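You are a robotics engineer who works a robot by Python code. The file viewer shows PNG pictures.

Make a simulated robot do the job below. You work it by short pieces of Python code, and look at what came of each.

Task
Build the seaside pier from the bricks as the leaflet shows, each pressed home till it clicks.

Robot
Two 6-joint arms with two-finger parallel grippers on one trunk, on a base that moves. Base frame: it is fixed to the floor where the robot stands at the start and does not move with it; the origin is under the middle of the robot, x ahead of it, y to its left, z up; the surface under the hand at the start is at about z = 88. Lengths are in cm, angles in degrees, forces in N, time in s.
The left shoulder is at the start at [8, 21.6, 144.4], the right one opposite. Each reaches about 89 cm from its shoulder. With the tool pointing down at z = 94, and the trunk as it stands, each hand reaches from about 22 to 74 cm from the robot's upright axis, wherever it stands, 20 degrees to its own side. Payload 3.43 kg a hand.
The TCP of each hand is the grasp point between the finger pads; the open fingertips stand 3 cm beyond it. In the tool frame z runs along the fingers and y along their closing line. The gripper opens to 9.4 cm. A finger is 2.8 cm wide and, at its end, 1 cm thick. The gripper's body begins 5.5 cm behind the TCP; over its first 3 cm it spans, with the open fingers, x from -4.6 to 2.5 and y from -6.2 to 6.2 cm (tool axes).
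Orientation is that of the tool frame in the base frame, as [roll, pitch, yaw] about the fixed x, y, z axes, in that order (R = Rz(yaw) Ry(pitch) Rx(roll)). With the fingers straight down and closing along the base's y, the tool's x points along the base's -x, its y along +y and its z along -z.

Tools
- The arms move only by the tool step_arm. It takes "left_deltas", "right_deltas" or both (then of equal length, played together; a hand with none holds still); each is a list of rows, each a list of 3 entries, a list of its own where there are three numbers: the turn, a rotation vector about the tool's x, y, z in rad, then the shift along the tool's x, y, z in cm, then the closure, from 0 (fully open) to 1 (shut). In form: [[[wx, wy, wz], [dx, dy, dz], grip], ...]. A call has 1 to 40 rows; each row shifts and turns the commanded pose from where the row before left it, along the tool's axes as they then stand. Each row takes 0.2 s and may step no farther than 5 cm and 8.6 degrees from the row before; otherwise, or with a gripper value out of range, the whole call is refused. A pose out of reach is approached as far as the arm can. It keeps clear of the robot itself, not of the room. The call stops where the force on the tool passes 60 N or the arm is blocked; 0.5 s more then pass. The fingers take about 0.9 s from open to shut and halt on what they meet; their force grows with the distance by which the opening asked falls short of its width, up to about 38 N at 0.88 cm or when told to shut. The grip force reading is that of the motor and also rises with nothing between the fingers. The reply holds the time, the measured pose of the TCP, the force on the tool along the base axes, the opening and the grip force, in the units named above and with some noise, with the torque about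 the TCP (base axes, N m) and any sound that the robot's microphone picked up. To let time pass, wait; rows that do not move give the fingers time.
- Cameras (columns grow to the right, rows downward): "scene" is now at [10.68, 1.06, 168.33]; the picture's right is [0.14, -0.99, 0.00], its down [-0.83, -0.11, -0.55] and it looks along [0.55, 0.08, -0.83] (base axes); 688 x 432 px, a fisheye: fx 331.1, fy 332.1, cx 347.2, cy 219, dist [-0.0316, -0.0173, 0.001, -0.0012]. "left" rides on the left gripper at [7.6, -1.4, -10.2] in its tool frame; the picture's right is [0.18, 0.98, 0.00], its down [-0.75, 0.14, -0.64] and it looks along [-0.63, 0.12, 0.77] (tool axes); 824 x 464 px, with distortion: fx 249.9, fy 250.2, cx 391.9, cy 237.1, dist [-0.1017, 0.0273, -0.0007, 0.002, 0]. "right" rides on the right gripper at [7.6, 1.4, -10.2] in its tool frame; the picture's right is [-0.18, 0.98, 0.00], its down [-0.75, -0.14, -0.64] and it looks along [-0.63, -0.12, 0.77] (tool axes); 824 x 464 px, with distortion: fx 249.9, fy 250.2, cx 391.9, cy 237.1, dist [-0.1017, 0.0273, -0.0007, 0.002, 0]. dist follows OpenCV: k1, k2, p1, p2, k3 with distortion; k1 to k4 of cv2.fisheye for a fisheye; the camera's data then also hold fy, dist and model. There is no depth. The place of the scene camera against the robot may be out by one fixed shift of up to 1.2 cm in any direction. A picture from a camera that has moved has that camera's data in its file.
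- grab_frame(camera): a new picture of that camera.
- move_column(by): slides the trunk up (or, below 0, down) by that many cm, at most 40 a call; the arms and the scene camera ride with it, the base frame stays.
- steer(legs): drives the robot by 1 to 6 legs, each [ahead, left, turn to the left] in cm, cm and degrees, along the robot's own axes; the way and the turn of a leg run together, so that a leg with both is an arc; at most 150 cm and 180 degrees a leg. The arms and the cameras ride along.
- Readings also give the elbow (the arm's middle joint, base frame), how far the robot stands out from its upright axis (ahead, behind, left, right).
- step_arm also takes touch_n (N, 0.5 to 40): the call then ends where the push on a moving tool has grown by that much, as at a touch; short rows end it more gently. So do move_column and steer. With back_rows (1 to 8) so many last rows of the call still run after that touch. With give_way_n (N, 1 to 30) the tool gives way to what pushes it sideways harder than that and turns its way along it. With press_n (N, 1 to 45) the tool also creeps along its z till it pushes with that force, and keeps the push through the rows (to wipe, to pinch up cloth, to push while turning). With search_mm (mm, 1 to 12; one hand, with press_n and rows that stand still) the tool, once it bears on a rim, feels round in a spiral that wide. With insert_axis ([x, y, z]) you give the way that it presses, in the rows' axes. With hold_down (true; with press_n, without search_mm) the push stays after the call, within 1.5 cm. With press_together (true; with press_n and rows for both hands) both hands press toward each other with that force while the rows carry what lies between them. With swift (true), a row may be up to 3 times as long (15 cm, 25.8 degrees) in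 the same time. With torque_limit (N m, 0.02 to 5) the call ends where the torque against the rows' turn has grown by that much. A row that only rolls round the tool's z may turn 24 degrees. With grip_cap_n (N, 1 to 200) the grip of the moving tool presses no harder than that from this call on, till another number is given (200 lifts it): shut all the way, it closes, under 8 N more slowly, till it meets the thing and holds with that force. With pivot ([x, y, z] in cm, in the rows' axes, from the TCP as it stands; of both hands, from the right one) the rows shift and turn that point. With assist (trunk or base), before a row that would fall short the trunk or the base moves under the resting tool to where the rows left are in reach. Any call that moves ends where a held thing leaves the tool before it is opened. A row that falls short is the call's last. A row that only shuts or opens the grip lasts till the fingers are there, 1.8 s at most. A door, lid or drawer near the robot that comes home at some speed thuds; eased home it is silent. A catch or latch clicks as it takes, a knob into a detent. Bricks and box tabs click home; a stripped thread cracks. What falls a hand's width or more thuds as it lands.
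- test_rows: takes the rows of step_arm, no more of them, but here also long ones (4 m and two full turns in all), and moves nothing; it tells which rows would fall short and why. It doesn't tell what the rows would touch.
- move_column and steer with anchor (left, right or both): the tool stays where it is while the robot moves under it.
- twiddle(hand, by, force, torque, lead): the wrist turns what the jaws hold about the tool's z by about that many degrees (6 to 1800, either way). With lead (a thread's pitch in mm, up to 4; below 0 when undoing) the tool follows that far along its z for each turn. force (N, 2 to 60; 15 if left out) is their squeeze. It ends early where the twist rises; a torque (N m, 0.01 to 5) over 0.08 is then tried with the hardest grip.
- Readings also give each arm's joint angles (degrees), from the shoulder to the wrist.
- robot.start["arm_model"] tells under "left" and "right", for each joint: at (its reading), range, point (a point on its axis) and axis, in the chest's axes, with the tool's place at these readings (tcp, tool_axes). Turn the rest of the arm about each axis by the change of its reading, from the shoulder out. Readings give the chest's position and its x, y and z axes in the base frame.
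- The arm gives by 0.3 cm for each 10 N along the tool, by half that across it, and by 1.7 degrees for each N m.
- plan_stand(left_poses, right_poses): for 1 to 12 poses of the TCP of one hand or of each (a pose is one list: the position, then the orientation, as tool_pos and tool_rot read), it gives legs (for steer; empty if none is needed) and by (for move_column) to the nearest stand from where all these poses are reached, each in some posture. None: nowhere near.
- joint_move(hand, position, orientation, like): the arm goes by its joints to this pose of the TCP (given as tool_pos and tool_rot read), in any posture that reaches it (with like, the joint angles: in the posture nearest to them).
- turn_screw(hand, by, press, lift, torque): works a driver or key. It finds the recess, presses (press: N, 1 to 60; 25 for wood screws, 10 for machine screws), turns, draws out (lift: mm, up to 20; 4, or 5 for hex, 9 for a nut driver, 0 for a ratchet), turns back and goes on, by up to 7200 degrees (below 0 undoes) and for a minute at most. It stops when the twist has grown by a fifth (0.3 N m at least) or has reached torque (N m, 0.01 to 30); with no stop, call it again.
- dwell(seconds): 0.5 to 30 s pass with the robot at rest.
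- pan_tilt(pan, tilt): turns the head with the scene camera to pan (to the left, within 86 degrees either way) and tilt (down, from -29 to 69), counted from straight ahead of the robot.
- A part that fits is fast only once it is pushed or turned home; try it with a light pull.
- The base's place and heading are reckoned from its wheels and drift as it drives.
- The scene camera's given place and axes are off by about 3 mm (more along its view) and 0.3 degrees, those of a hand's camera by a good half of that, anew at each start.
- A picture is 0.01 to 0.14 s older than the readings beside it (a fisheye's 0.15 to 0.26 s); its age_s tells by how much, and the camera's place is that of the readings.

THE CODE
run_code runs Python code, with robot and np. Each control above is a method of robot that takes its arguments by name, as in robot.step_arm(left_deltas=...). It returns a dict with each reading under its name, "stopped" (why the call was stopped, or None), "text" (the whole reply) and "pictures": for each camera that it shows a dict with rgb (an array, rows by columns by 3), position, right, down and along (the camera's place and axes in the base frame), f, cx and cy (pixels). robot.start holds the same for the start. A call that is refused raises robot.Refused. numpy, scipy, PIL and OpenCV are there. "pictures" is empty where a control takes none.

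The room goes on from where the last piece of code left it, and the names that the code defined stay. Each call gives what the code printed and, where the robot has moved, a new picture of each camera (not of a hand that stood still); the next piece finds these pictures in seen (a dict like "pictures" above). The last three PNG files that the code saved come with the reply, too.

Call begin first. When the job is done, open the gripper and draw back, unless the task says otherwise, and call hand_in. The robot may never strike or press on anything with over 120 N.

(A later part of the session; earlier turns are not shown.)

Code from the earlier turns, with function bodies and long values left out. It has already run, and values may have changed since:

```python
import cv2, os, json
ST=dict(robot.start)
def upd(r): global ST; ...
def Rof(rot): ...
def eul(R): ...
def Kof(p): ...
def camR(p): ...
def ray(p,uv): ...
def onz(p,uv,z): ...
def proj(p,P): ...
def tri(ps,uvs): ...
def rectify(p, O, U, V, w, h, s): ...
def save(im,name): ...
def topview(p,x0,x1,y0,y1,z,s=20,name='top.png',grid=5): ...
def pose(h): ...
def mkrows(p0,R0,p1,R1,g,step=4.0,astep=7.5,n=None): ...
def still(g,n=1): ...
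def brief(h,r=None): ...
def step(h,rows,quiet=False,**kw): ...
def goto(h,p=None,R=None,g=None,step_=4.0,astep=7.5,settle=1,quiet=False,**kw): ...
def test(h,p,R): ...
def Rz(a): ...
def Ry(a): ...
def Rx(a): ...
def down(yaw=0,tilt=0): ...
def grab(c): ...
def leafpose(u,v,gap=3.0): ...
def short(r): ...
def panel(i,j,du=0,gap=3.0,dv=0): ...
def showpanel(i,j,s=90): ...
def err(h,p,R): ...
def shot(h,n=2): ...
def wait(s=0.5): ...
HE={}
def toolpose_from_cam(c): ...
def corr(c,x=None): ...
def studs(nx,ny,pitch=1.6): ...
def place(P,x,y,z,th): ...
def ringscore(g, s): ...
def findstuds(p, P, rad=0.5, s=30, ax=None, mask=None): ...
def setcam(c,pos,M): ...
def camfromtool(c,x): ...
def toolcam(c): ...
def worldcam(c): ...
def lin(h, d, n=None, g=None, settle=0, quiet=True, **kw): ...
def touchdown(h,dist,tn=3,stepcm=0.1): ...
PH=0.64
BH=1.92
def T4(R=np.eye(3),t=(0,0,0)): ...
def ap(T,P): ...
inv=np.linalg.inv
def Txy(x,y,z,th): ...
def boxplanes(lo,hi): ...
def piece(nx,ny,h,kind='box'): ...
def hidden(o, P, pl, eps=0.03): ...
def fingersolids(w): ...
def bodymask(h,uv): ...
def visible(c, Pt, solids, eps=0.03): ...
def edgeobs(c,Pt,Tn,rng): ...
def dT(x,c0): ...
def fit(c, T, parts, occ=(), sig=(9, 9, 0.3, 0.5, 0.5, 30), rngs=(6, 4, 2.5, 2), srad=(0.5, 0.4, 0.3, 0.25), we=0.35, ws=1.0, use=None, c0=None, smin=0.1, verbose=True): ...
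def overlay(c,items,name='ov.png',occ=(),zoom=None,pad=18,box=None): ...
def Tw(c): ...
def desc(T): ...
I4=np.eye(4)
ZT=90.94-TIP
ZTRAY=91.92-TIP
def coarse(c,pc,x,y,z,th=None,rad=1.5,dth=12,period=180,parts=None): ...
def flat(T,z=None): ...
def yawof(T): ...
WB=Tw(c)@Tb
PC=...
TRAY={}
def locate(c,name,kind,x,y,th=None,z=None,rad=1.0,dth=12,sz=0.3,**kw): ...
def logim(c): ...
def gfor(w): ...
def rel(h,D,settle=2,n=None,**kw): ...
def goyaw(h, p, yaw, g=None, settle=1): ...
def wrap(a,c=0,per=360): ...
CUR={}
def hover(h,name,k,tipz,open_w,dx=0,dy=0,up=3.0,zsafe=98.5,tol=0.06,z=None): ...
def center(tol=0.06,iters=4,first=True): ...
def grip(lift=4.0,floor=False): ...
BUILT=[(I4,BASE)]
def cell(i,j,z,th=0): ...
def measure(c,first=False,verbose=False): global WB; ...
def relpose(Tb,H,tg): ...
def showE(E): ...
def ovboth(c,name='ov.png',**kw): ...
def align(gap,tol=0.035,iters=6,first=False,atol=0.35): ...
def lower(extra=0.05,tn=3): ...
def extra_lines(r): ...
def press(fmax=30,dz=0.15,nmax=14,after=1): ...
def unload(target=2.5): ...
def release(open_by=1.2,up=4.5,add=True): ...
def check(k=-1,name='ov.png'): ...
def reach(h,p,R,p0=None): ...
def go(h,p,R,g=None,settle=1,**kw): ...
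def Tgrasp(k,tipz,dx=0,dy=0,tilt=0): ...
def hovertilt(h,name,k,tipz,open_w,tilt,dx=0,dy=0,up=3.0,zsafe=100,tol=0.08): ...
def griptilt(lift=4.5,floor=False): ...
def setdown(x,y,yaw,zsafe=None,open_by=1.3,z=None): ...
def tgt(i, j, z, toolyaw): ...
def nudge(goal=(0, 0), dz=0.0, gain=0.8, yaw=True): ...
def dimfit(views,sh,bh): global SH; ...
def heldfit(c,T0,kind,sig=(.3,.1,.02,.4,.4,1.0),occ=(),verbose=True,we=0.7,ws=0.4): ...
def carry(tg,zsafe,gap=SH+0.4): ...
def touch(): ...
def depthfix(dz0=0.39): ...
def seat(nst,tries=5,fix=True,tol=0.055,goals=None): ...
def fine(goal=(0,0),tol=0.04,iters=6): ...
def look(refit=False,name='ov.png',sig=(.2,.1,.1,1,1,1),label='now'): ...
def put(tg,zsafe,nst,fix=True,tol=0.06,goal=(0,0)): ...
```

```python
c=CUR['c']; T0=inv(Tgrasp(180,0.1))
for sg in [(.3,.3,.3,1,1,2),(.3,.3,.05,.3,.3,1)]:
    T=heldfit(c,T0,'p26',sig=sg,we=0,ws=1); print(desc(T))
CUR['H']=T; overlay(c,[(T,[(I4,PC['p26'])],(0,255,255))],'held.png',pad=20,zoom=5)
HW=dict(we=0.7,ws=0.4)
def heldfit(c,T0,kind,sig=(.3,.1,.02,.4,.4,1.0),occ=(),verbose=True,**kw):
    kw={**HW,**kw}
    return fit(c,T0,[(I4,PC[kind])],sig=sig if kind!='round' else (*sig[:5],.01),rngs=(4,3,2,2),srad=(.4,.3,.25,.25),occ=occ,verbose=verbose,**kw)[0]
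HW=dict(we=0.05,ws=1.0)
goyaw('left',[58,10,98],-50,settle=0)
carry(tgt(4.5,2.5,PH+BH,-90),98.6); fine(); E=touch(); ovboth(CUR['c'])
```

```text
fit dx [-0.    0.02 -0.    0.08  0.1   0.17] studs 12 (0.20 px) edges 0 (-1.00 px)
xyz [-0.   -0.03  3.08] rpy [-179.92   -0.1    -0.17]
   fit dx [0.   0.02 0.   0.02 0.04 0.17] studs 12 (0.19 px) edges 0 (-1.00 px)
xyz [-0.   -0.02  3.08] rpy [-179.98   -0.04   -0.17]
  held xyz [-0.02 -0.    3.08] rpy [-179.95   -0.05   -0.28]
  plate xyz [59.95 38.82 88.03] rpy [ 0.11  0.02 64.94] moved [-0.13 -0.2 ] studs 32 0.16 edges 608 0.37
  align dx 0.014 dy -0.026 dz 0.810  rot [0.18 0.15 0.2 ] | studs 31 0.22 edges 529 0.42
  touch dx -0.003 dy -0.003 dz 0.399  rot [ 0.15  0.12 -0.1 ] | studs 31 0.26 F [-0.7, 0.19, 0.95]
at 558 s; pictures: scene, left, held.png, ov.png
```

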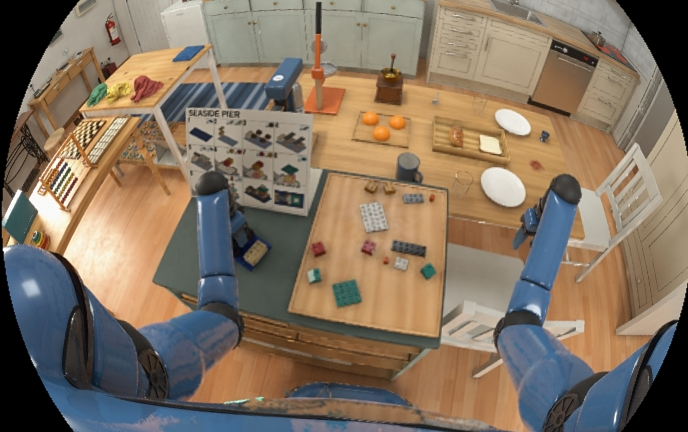

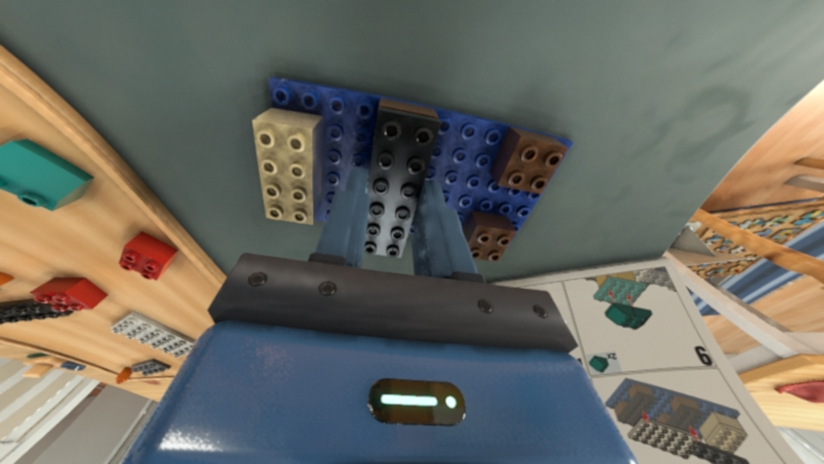

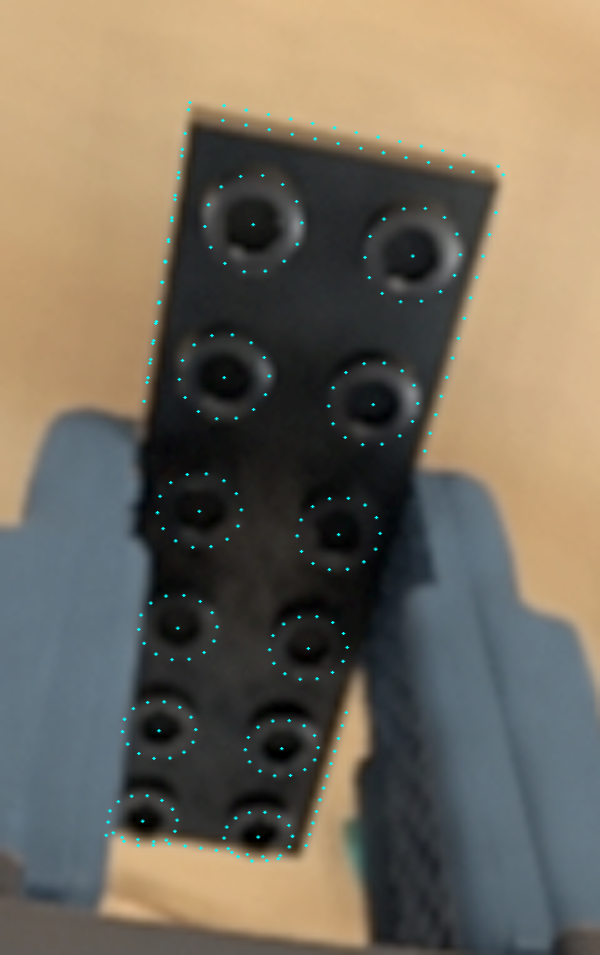

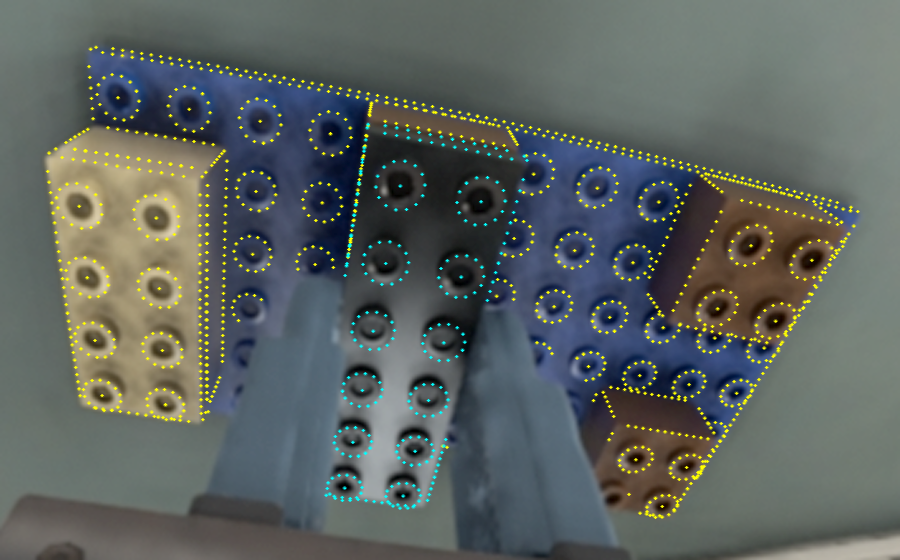

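```python
n=press(fmax=33,dz=0.18,nmax=16,after=2); E=look(refit=True)
```

```text
z 93.96 F [0.77, 0.05, 2.55] T [0.02, -0.04, -0.01] w 3.06 
   z 93.93 F [-0.21, -0.14, 6.66] T [-0.01, 0.04, -0.05] w 3.06 
   z 93.92 F [0.0, 0.86, 8.56] T [-0.02, -0.06, 0.0] w 3.06 
   z 93.91 F [0.55, 0.57, 12.63] T [0.0, 0.01, 0.0] w 3.06 
   z 93.90 F [-0.4, 0.41, 14.35] T [0.02, 0.04, 0.01] w 3.06 
   z 93.88 F [-0.1, 0.7, 17.52] T [0.03, 0.08, 0.02] w 3.06 
   z 93.89 F [-0.96, 1.18, 21.87] T [0.0, 0.06, -0.01] w 3.06 
   z 93.75 F [-0.86, 1.0, 20.24] T [0.04, 0.16, 0.03] w 3.06 ['heard: click']
   z 93.74 F [-1.47, 1.04, 23.99] T [-0.06, 0.07, -0.03] w 3.06 
   z 93.74 F [-1.47, 1.49, 27.84] T [-0.08, 0.19, 0.0] w 3.06 
  now dx 0.043 dy 0.009 dz 0.125  rot [-0.09 -0.12 -0.12] | studs 31 0.27 F [-1.47, 1.49, 27.84]
at 565 s; pictures: scene, left, ov.png
```

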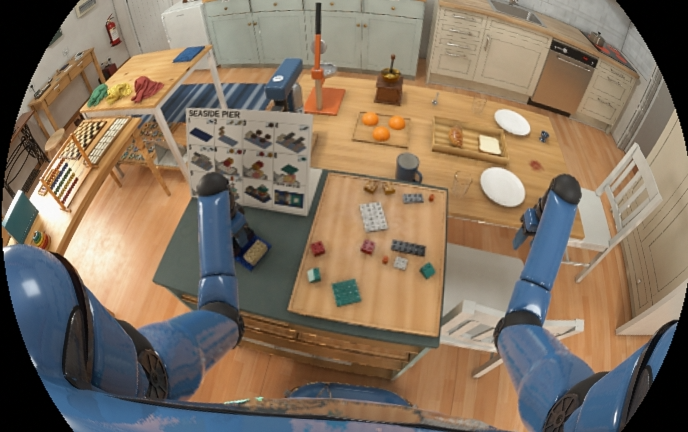

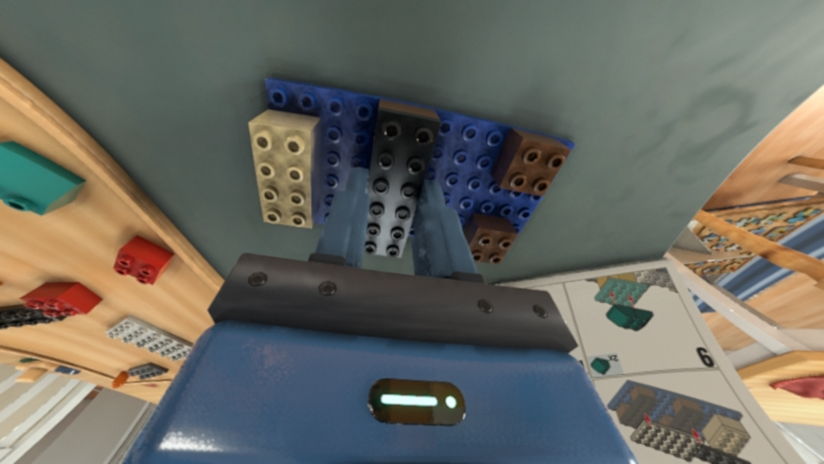

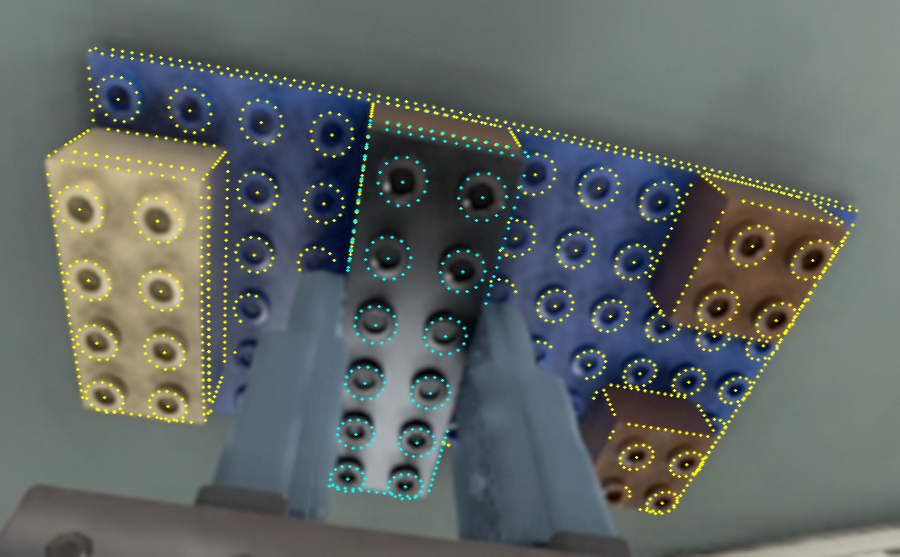

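```python
release(up=4.3)
goyaw('left',[62,10,98.3],-60,settle=0)
hover('left','black1',180,0.1,4.15,up=2.5,zsafe=97.5)
H=grip(floor=True)
```

```text
unloaded [0.32, 0.4, 2.51] [59.23, 37.39, 93.74]
  opened 4.36 [0.1, -0.25, -0.11] [] []
[] []
  check dx 0.042 dy 0.011 dz 0.153  rot [ 0.19 -0.29  0.03] studs 12 | plate xyz [59.92 38.84 88.02] rpy [ 0.04  0.22 65.11]
black1 xyz [ 64.26 -10.22  88.83] rpy [-0.09  0.29 83.89] score 0.54 0.60
  center err [ 0.08 -0.15  0.07] [-0.09 -0.19 -0.19]
  center err [ 0.08 -0.01  0.02] [-0.15 -0.26  0.32]
  center err [-0.02  0.01 -0.04] [ 0.41  0.09 -0.16]
  floor at [64.26, -10.32, 91.93] True
   fit dx [ 0.02  0.03 -0.03  0.05 -0.04 -0.01] studs 12 (0.14 px) edges 165 (0.70 px)
  before shut xyz [ 0.02 -0.03  3.11] rpy [-179.95    0.04    0.01]
left t 587.6 pos [64.2, -10.23, 92.02] rot [179.7, 0.2, 83.8] F [1.1, 0.1, 0.8] T [-0.07, 0.05, -0.02] w 3.06 gf 38.3 | stop: None
   >> left joints allow a turn about the tool's z of: [110.0, -230.0]
  meanF [0.11, -0.15, 0.74]
   fit dx [ 0.06  0.03 -0.02  0.13 -0.63  0.35] studs 12 (0.24 px) edges 92 (0.91 px)
  held xyz [ 0.09 -0.03  3.1 ] rpy [-179.87    0.63   -0.35] w 3.06 gf 38.2 z prior 3.08
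at 589 s; pictures: scene, left, ov.png, held.png
```

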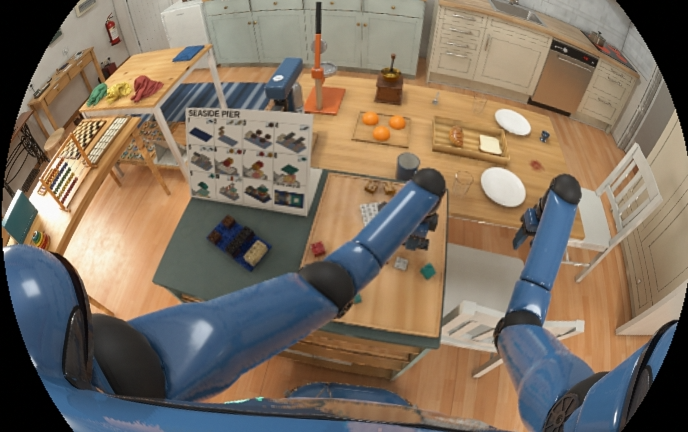

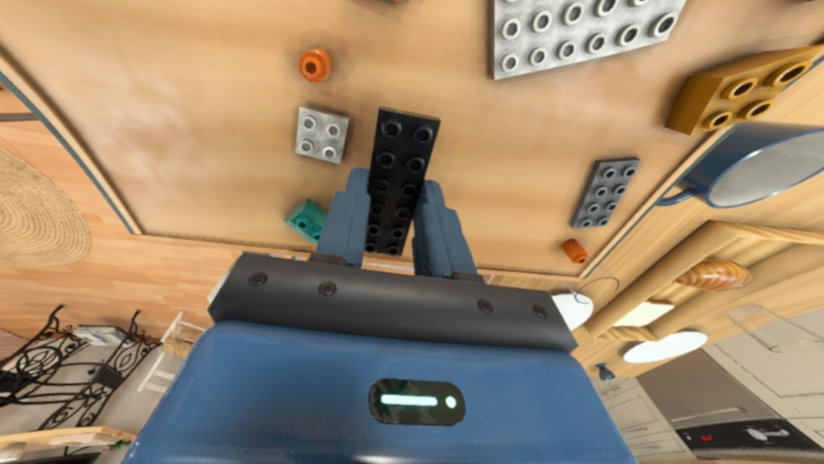

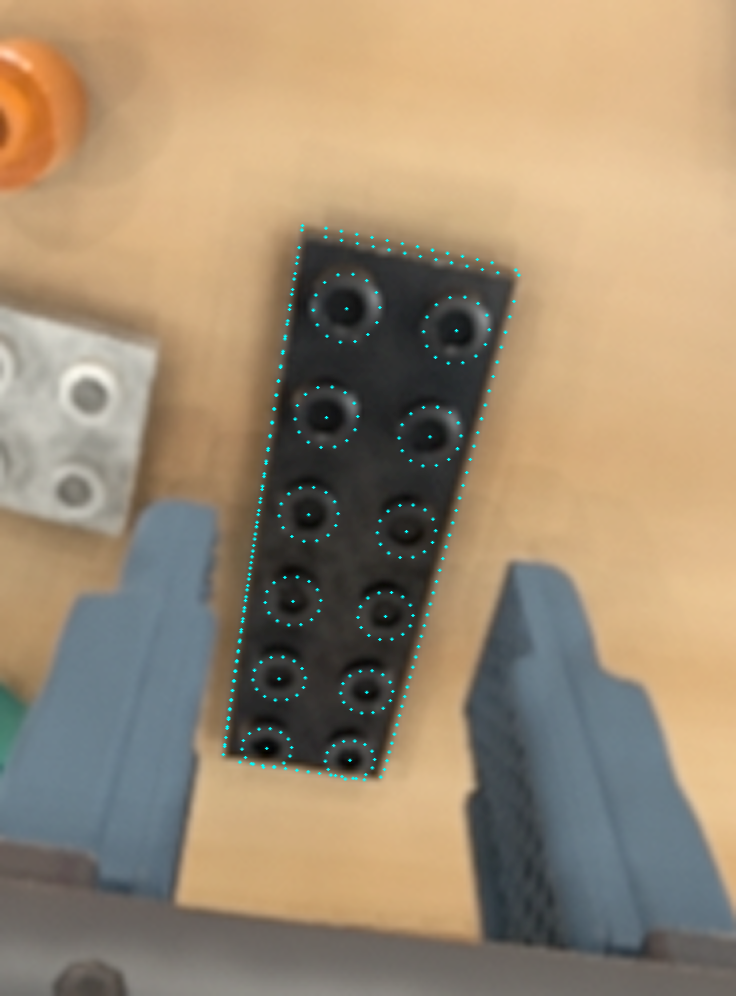

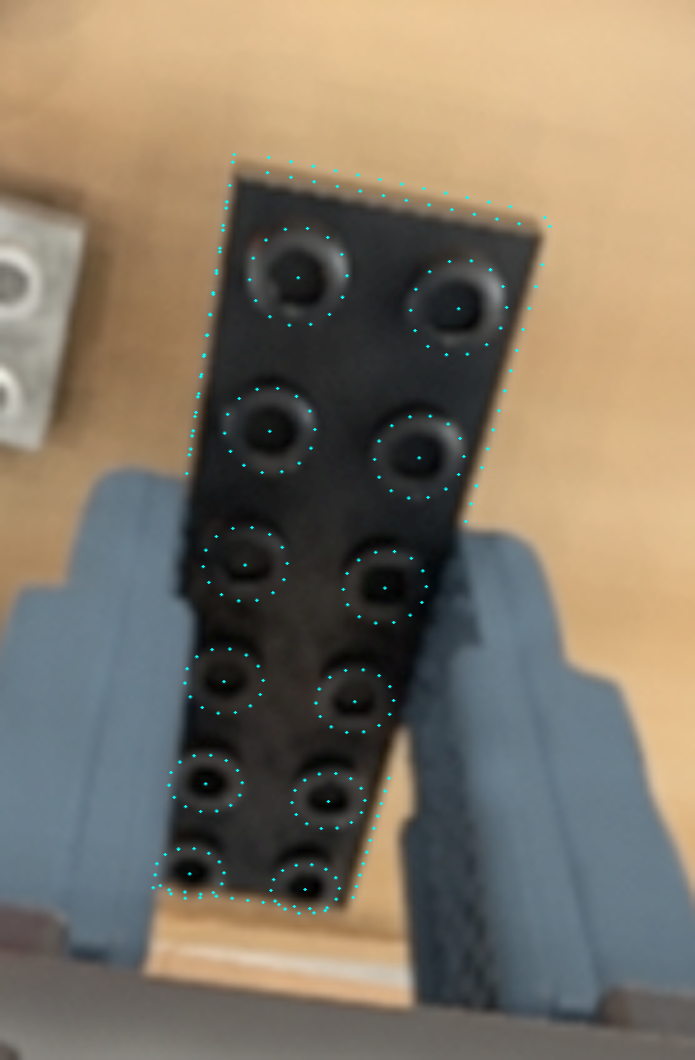

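```python
goyaw('left',[62,10,98.3],-50,settle=0)
carry(tgt(9.5,2.5,PH+BH,-90),99.3); fine(); E=touch()
if np.hypot(*E[:2,3])<0.06: n=press(fmax=33,dz=0.18,nmax=16,after=2)
E=look()
```

```text
held xyz [0.06 0.01 3.1 ] rpy [-179.85    0.61   -0.54]
  plate xyz [60.03 38.83 87.94] rpy [ 0.18 -0.22 65.16] moved [ 0.11 -0.01] studs 39 0.18 edges 725 0.36
  align dx 0.025 dy -0.026 dz 0.796  rot [-0.32 -0.35  0.44] | studs 39 0.22 edges 679 0.47
  touch dx 0.074 dy -0.048 dz 0.484  rot [-0.35 -0.31  0.04] | studs 39 0.19 F [-0.29, -0.28, 1.17]
  now dx 0.074 dy -0.048 dz 0.485  rot [-0.36 -0.32  0.04] | studs 39 0.19 F [-0.29, -0.28, 1.17]
at 601 s; pictures: scene, left, ov.png
```

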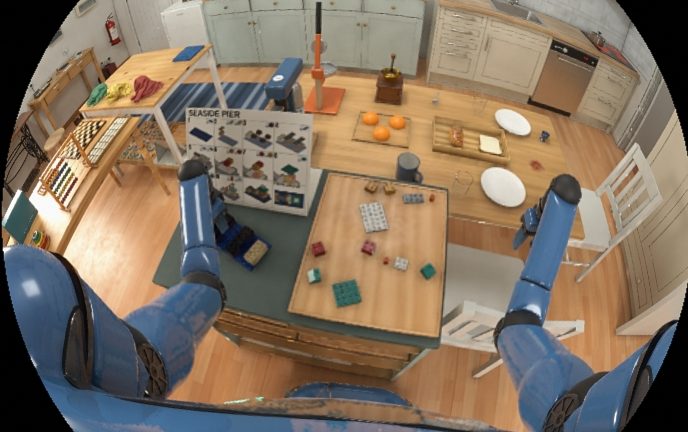

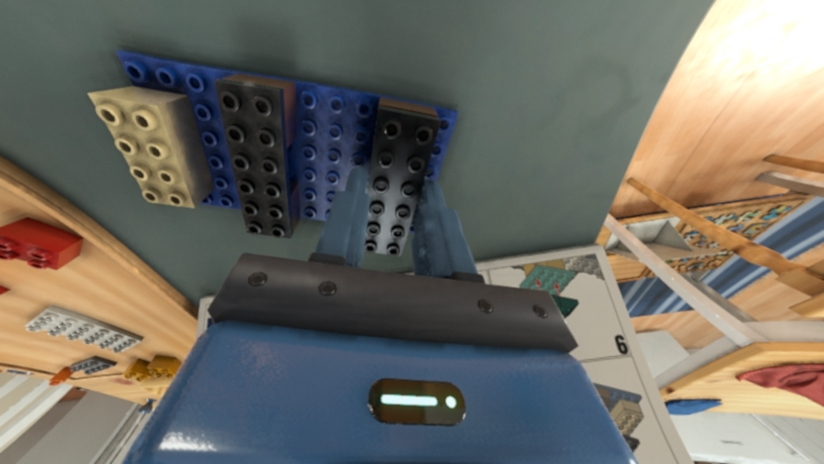

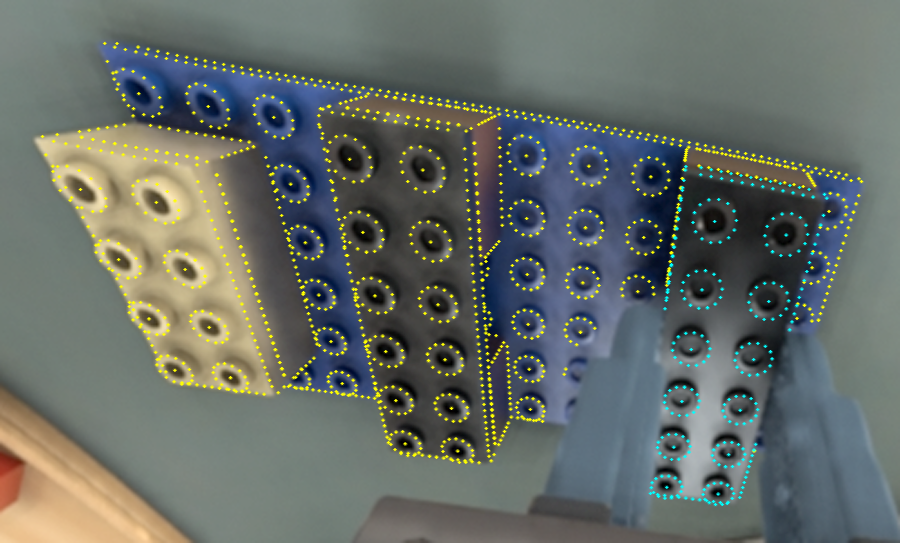

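```python
n=press(fmax=12,dz=0.18,nmax=6); E=look(name=None)
```

```text
z 93.97 F [-0.62, 0.17, 2.06] T [-0.02, -0.04, -0.01] w 3.06 
   z 93.94 F [-0.94, 0.43, 6.16] T [-0.04, 0.0, 0.0] w 3.06 
   z 93.93 F [-1.53, -0.33, 9.64] T [-0.01, 0.07, -0.01] w 3.06 
   z 93.92 F [-1.89, 0.17, 11.65] T [0.0, 0.07, 0.03] w 3.06 
   z 94.01 F [-2.21, -0.35, 14.87] T [0.0, 0.1, 0.0] w 3.06 
  now dx 0.066 dy -0.045 dz 0.408  rot [-0.57 -0.23  0.08] | studs 39 0.21 F [-2.21, -0.35, 14.87]
at 604 s; pictures: scene
```

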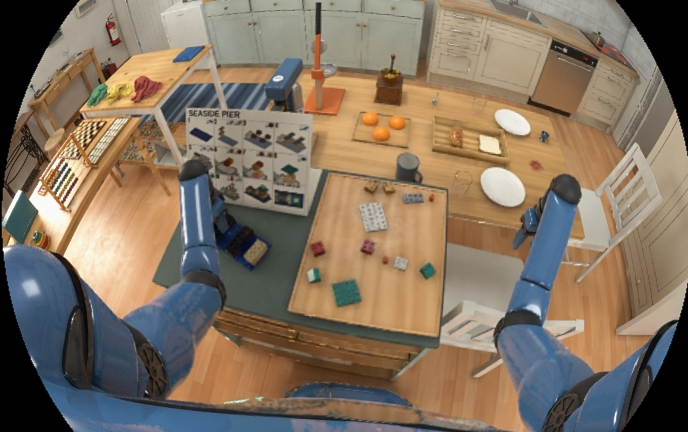

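```python
n=press(fmax=31,dz=0.18,nmax=10,after=2); E=look()
```

```text
z 94.00 F [-2.53, -0.2, 16.75] T [0.01, 0.09, 0.0] w 3.06 
   z 93.98 F [-3.34, -0.34, 19.99] T [0.02, 0.16, -0.02] w 3.06 
   z 93.82 F [-3.55, -0.36, 19.66] T [-0.04, 0.17, -0.02] w 3.06 ['heard: click']
   z 93.82 F [-4.06, -0.42, 22.44] T [-0.1, 0.11, -0.01] w 3.06 
   z 93.81 F [-4.38, -0.53, 25.52] T [-0.1, 0.25, -0.05] w 3.06 
  now dx 0.065 dy -0.050 dz 0.128  rot [-0.63 -0.22  0.1 ] | studs 39 0.19 F [-4.38, -0.53, 25.52]
at 608 s; pictures: scene, ov.png
```

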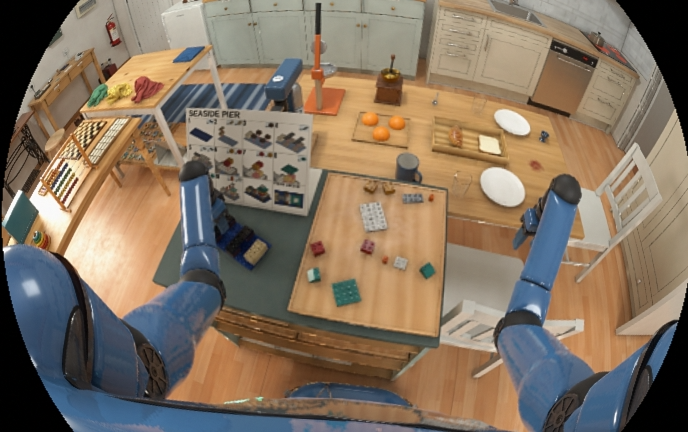

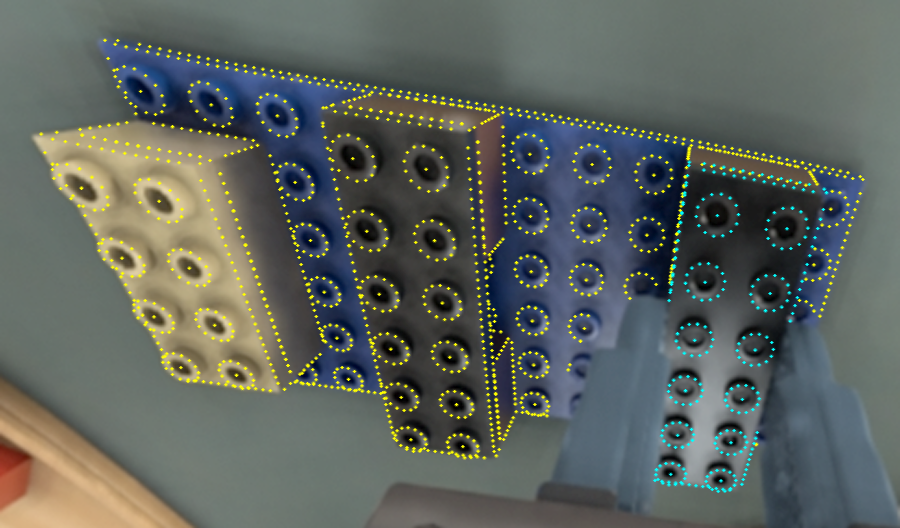

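```python
release(up=5)
def sideview(yawrel,tcp_model,z,tilt=55,name='side.png',zoom=4):
    W=flat(WB,ZT); p=ap(W,[*tcp_model,0]); p[2]=z; R=down(yawof(W)+yawrel,tilt)
    go('left',[p[0],p[1],max(z,pose('left')[0][2])],R); go('left',p,R,settle=2); wait()
    c=shot('left',4); W0=WB.copy(); Tb=measure(c,True); print(desc(WB),CUR['info']['srms'],CUR['info']['erms'])
    im=overlay(c,[(Tb,BUILT,(255,255,0))],None,zoom=zoom); tc=toolcam(c)
    A=proj(tc,np.vstack([ap(Tb@Tp,pc['P']) for Tp,pc in BUILT])); lo=np.maximum(A.min(0)-10,0).astype(int); hi=np.minimum(A.max(0)+10,[824,464]).astype(int)
    raw=cv2.resize(c['rgb'][lo[1]:hi[1],lo[0]:hi[0]],None,fx=zoom,fy=zoom,interpolation=cv2.INTER_CUBIC); raw=(255*(raw/255.)**0.6).astype(np.uint8)
    save(raw[::-1,::-1],name); save(im[::-1,::-1],'ov.png'); globals()['WB']=W0; return c
c=sideview(-90,(0,1.5),98.0)
```

```text
unloaded [0.65, 0.49, 2.73] [62.85, 44.52, 93.82]
  opened 4.39 [0.17, -0.17, 0.08] [] []
[] []
  check dx 0.028 dy -0.014 dz 0.085  rot [0.69 0.15 0.18] studs 12 | plate xyz [60.15 38.86 87.97] rpy [-0.06 -0.52 65.59]
xyz [60.06 38.82 87.93] rpy [ 0.33  0.2  65.46] 0.26113546683288674 0.5350490732061381
at 620 s; pictures: scene, left, ov.png
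```

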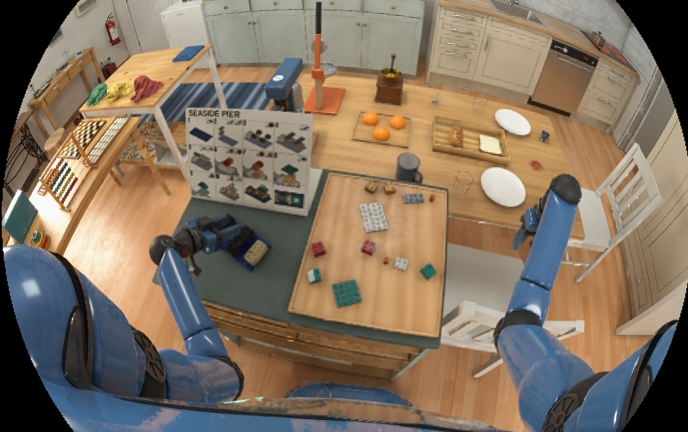

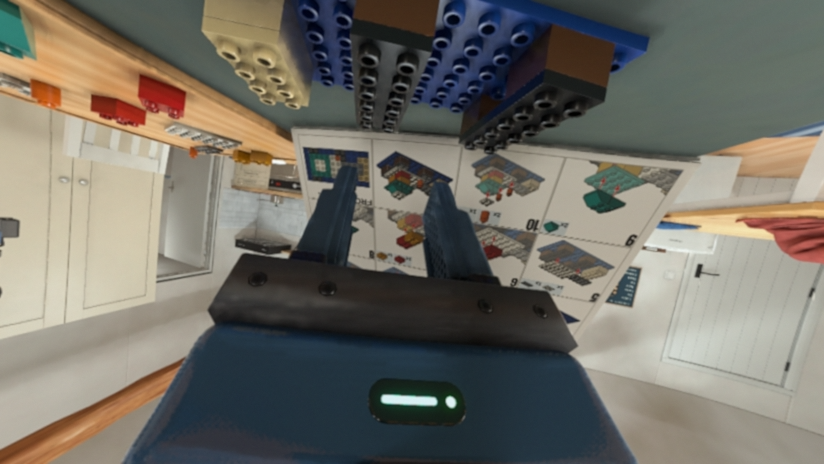

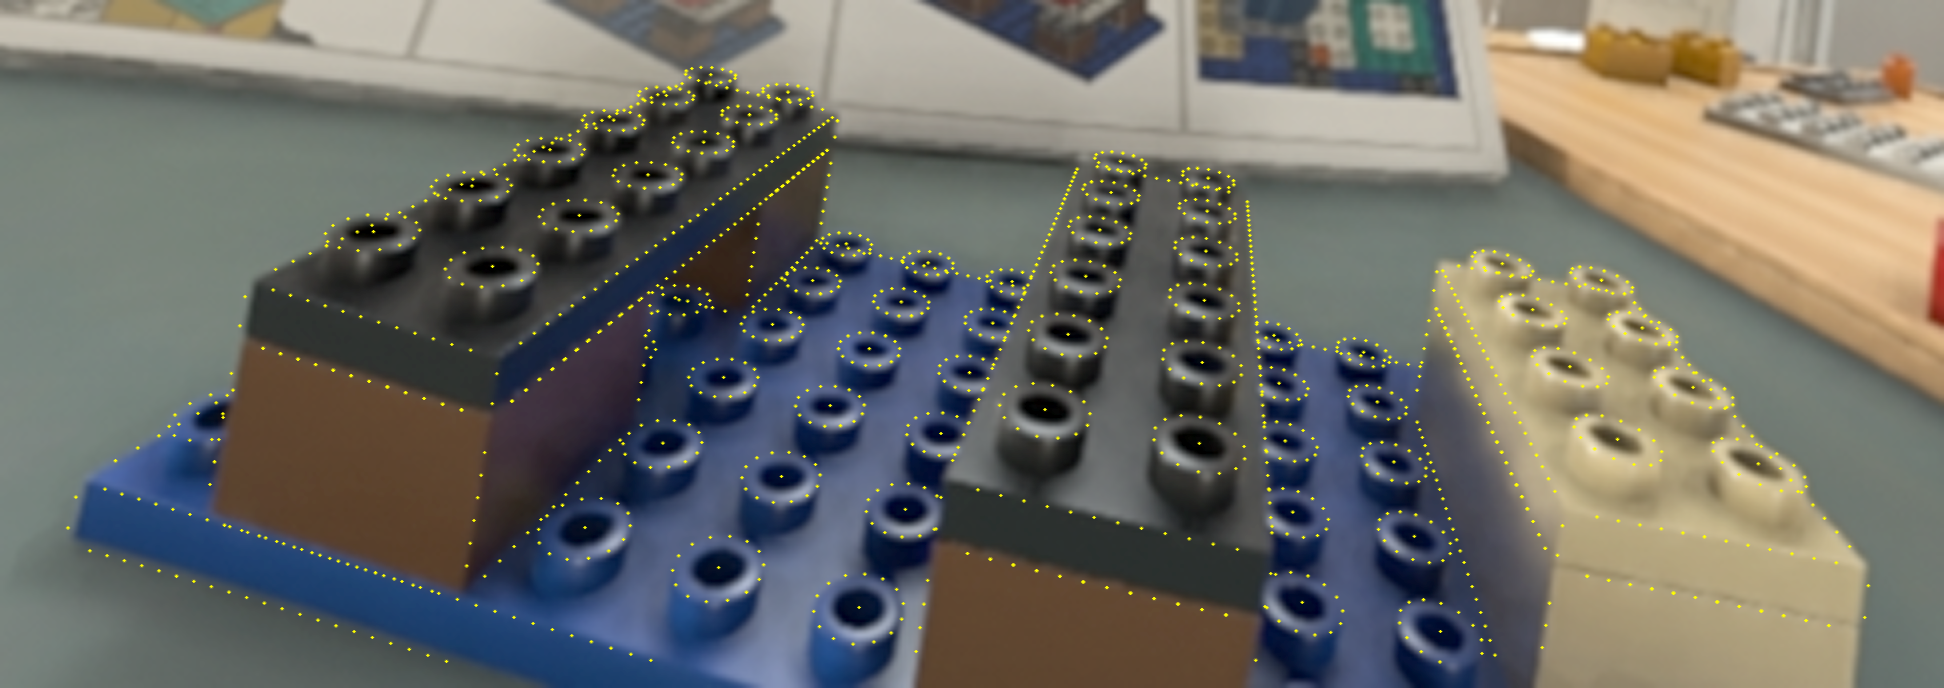

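```python
HW=dict(we=0.5,ws=0.7)
p,R=pose('left'); go('left',p+[0,0,4],R)
go('left',[62,30,106],down(-10,30))
go('left',[68,14,111],down(-10,25))
go('right',[72,-22,112],down(0,25))
r=upd(robot.move_column(by=-9)); print(ST['trunk travel left (down, up)'],ST['left_tool_pos'],ST['right_tool_pos'])
TRAY['yellow1']=('b22',Txy(83.9,2.3,ZTRAY,-24.3))
T=hovertilt('left','yellow1',0,0.35,4.4,25,dx=-0.1,up=2.8)
```

```text
[-68.8, 15.2] [68.2, 14.06, 101.94] [72.02, -22.05, 103.17]
grasp at [82.66  2.86 92.58] every row is in reach
yellow1 xyz [84.16  2.22 88.88] rpy [ -0.05  -0.03 -23.98] score 0.60 0.57
  center err [-0.25 -0.06  0.18] [-0.29 -0.03 -0.31]
  center err [-0.   -0.02 -0.05] [ 0.07 -0.06  0.16]
at 631 s; pictures: scene, right, left, ov.png
```

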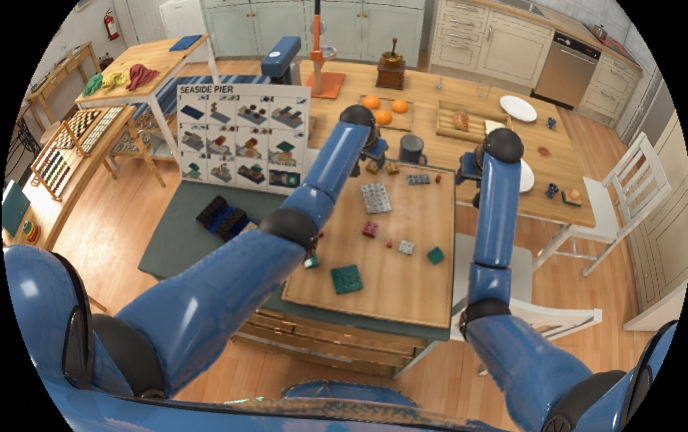

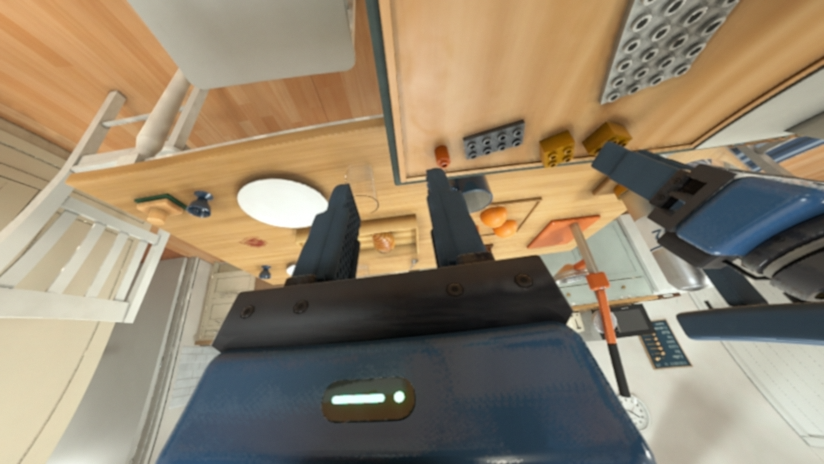

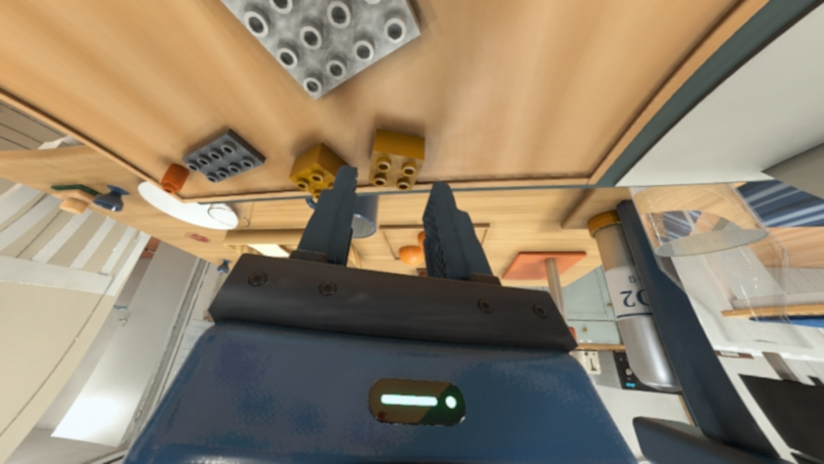

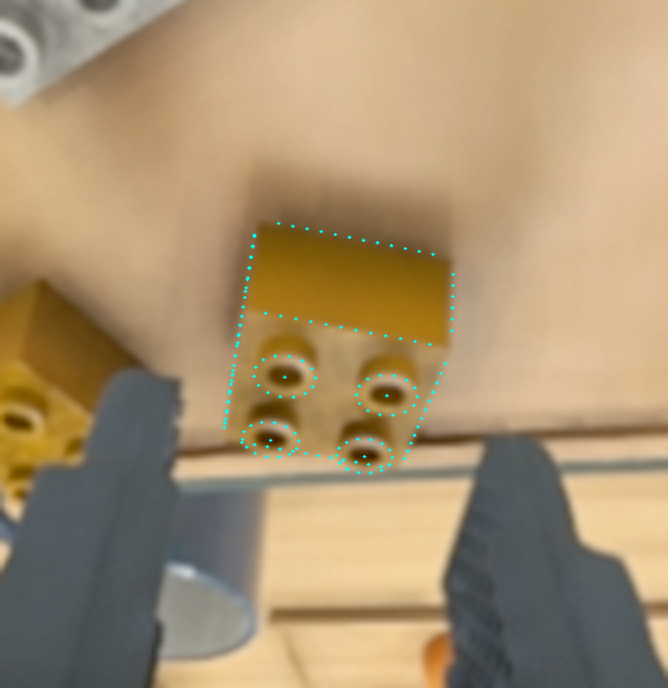

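```python
griptilt(lift=4.5)
setdown(66.3,9,0,zsafe=97.5)
go('left',[66,22,101],down(0,25))
```

```text
fit dx [ 0.08 -0.1  -0.07 -0.17 -0.19 -0.29] studs 4 (0.23 px) edges 89 (0.22 px)
  before shut xyz [ 0.26 -0.11  3.97] rpy [ 179.7   -24.81 -179.69]
left t 634.7 pos [82.87, 2.82, 92.54] rot [-180.0, 25.0, 156.2] F [1.1, 0.6, 0.4] T [-0.06, 0.04, 0.0] w 3.07 gf 38.0 | stop: None
   >> left joints allow a turn about the tool's z of: [160.0, -180.0]
  meanF [0.61, -0.17, 0.76]
   fit dx [ 0.05  0.1  -0.02  0.06 -0.95  0.14] studs 4 (0.31 px) edges 36 (0.54 px)
  held xyz [ 0.19 -0.01  4.03] rpy [ 179.82  -23.86 -179.84] w 3.07 world xyz [84.3   2.32 93.11] rpy [ -0.11  -1.14 -23.94]
  down at [64.92, 9.11, 92.65] expected 92.70 True []
yellow1 xyz [66.3   9.11 88.86] rpy [-0.04 -0.07  0.5 ] score 0.60 0.48
at 650 s; pictures: scene, left, held.png, ov.png
```

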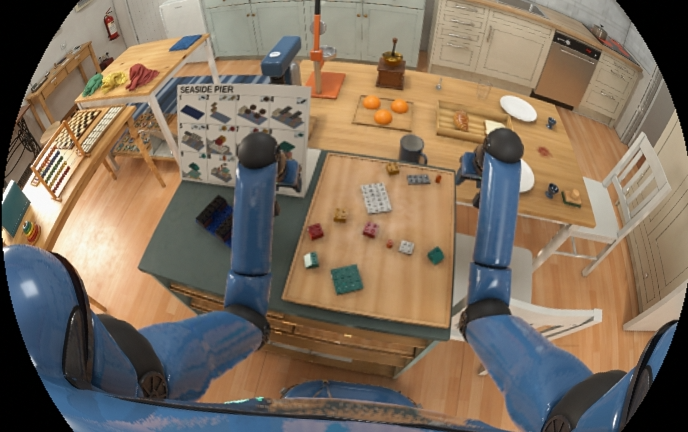

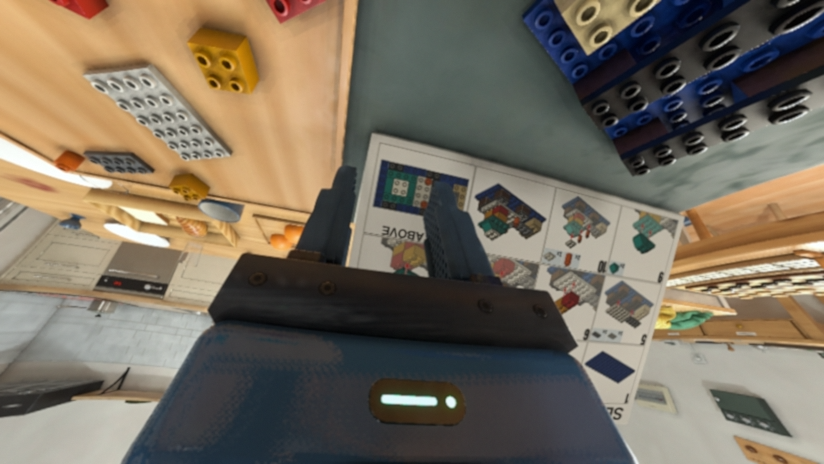

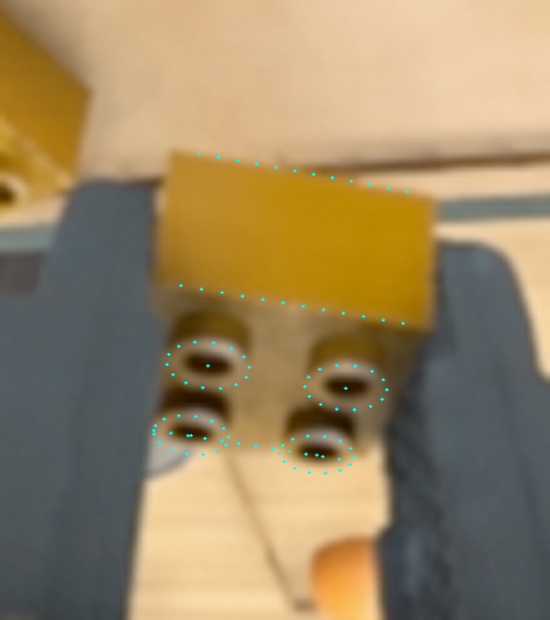

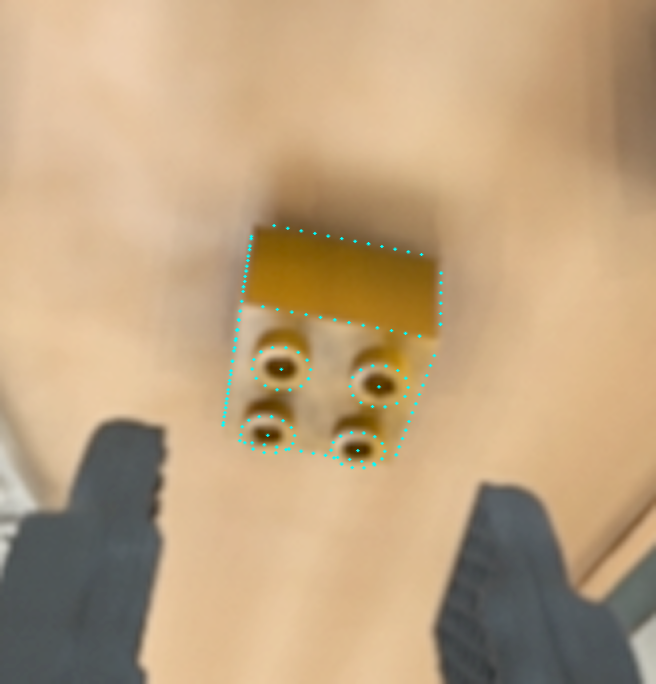

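```python
TRAY['yellow2']=('b22',Txy(84.4,-3.5,ZTRAY,20.9))
T=hovertilt('right','yellow2',0,0.35,4.5,25,dx=-0.1,up=2.8)
```

```text
grasp at [83.13 -3.98 92.58] every row is in reach
yellow2 xyz [84.59 -3.34 89.  ] rpy [-0.09 -0.08 20.52] score 0.60 0.57
  center err [-0.28 -0.02 -0.05] [ 0.17 -0.08 -0.06]
  center err [ 0.03  0.02 -0.04] [ 0.03 -0.06 -0.27]
at 655 s; pictures: scene, right, ov.png
```

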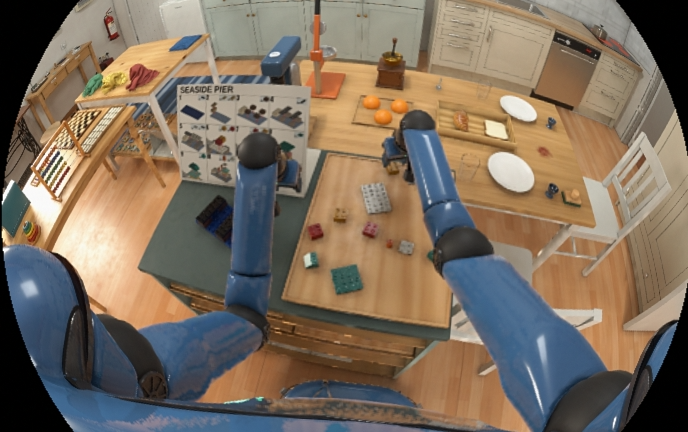

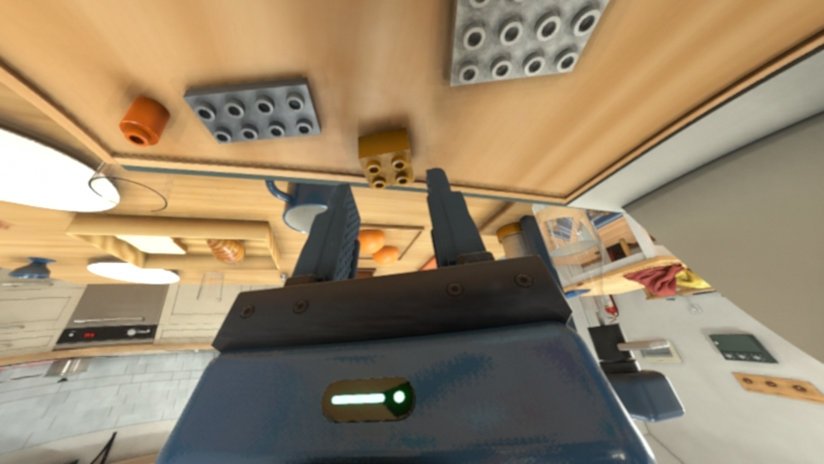

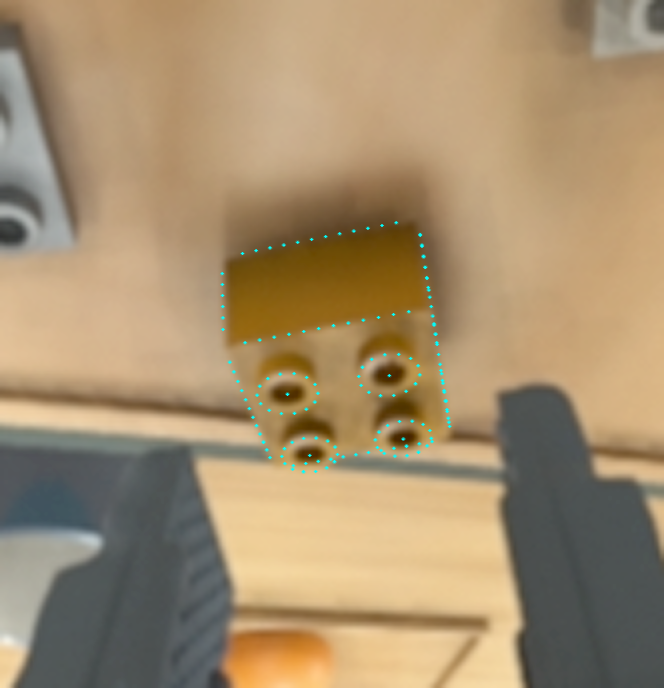

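```python
go('left',[61,37,101],down(15,25))
griptilt(lift=4.5)
setdown(58,6.5,15,zsafe=97.5)
TRAY['orange2']=('round',Txy(82.4,-16.8,ZTRAY,0))
T=hovertilt('right','orange2',0,0.25,3.2,22,dx=0.1,up=2.8,zsafe=98)
```

```text
fit dx [ 0.09  0.02 -0.06 -0.12 -0.26  0.32] studs 4 (0.13 px) edges 82 (0.24 px)
  before shut xyz [0.24 0.01 3.97] rpy [-179.97  -24.74  179.65]
right t 660.7 pos [83.33, -3.91, 92.56] rot [179.8, 25.0, -159.4] F [0.5, 0.3, -0.2] T [0.01, 0.05, 0.04] w 3.07 gf 38.3 | stop: None
   >> right joints allow a turn about the tool's z of: [180.0, -160.0]
  meanF [0.09, -0.23, 0.21]
   fit dx [ 0.12 -0.01  0.02 -0.42 -0.24 -0.47] studs 4 (0.20 px) edges 33 (0.54 px)
  held xyz [ 0.12 -0.01  4.01] rpy [ 179.4   -24.49 -179.84] w 3.07 world xyz [84.76 -3.31 93.44] rpy [-0.35 -0.51 20.34]
  down at [56.46, 5.98, 92.57] expected 92.64 True []
yellow2 xyz [57.8   6.49 88.99] rpy [-0.04 -0.02 15.36] score 0.60 0.44
grasp at [ 81.38 -16.8   92.48] every row is in reach
orange2 xyz [ 82.81 -16.91  88.88] rpy [-0.01  0.01 -0.  ] score 0.60 0.54
  center err [-0.39 -0.03  0.11] [-0.01  0.11 -0.28]
  center err [ 0.   -0.04 -0.11] [0.22 0.08 0.27]
at 680 s; pictures: scene, right, left, held.png, ov.png
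```

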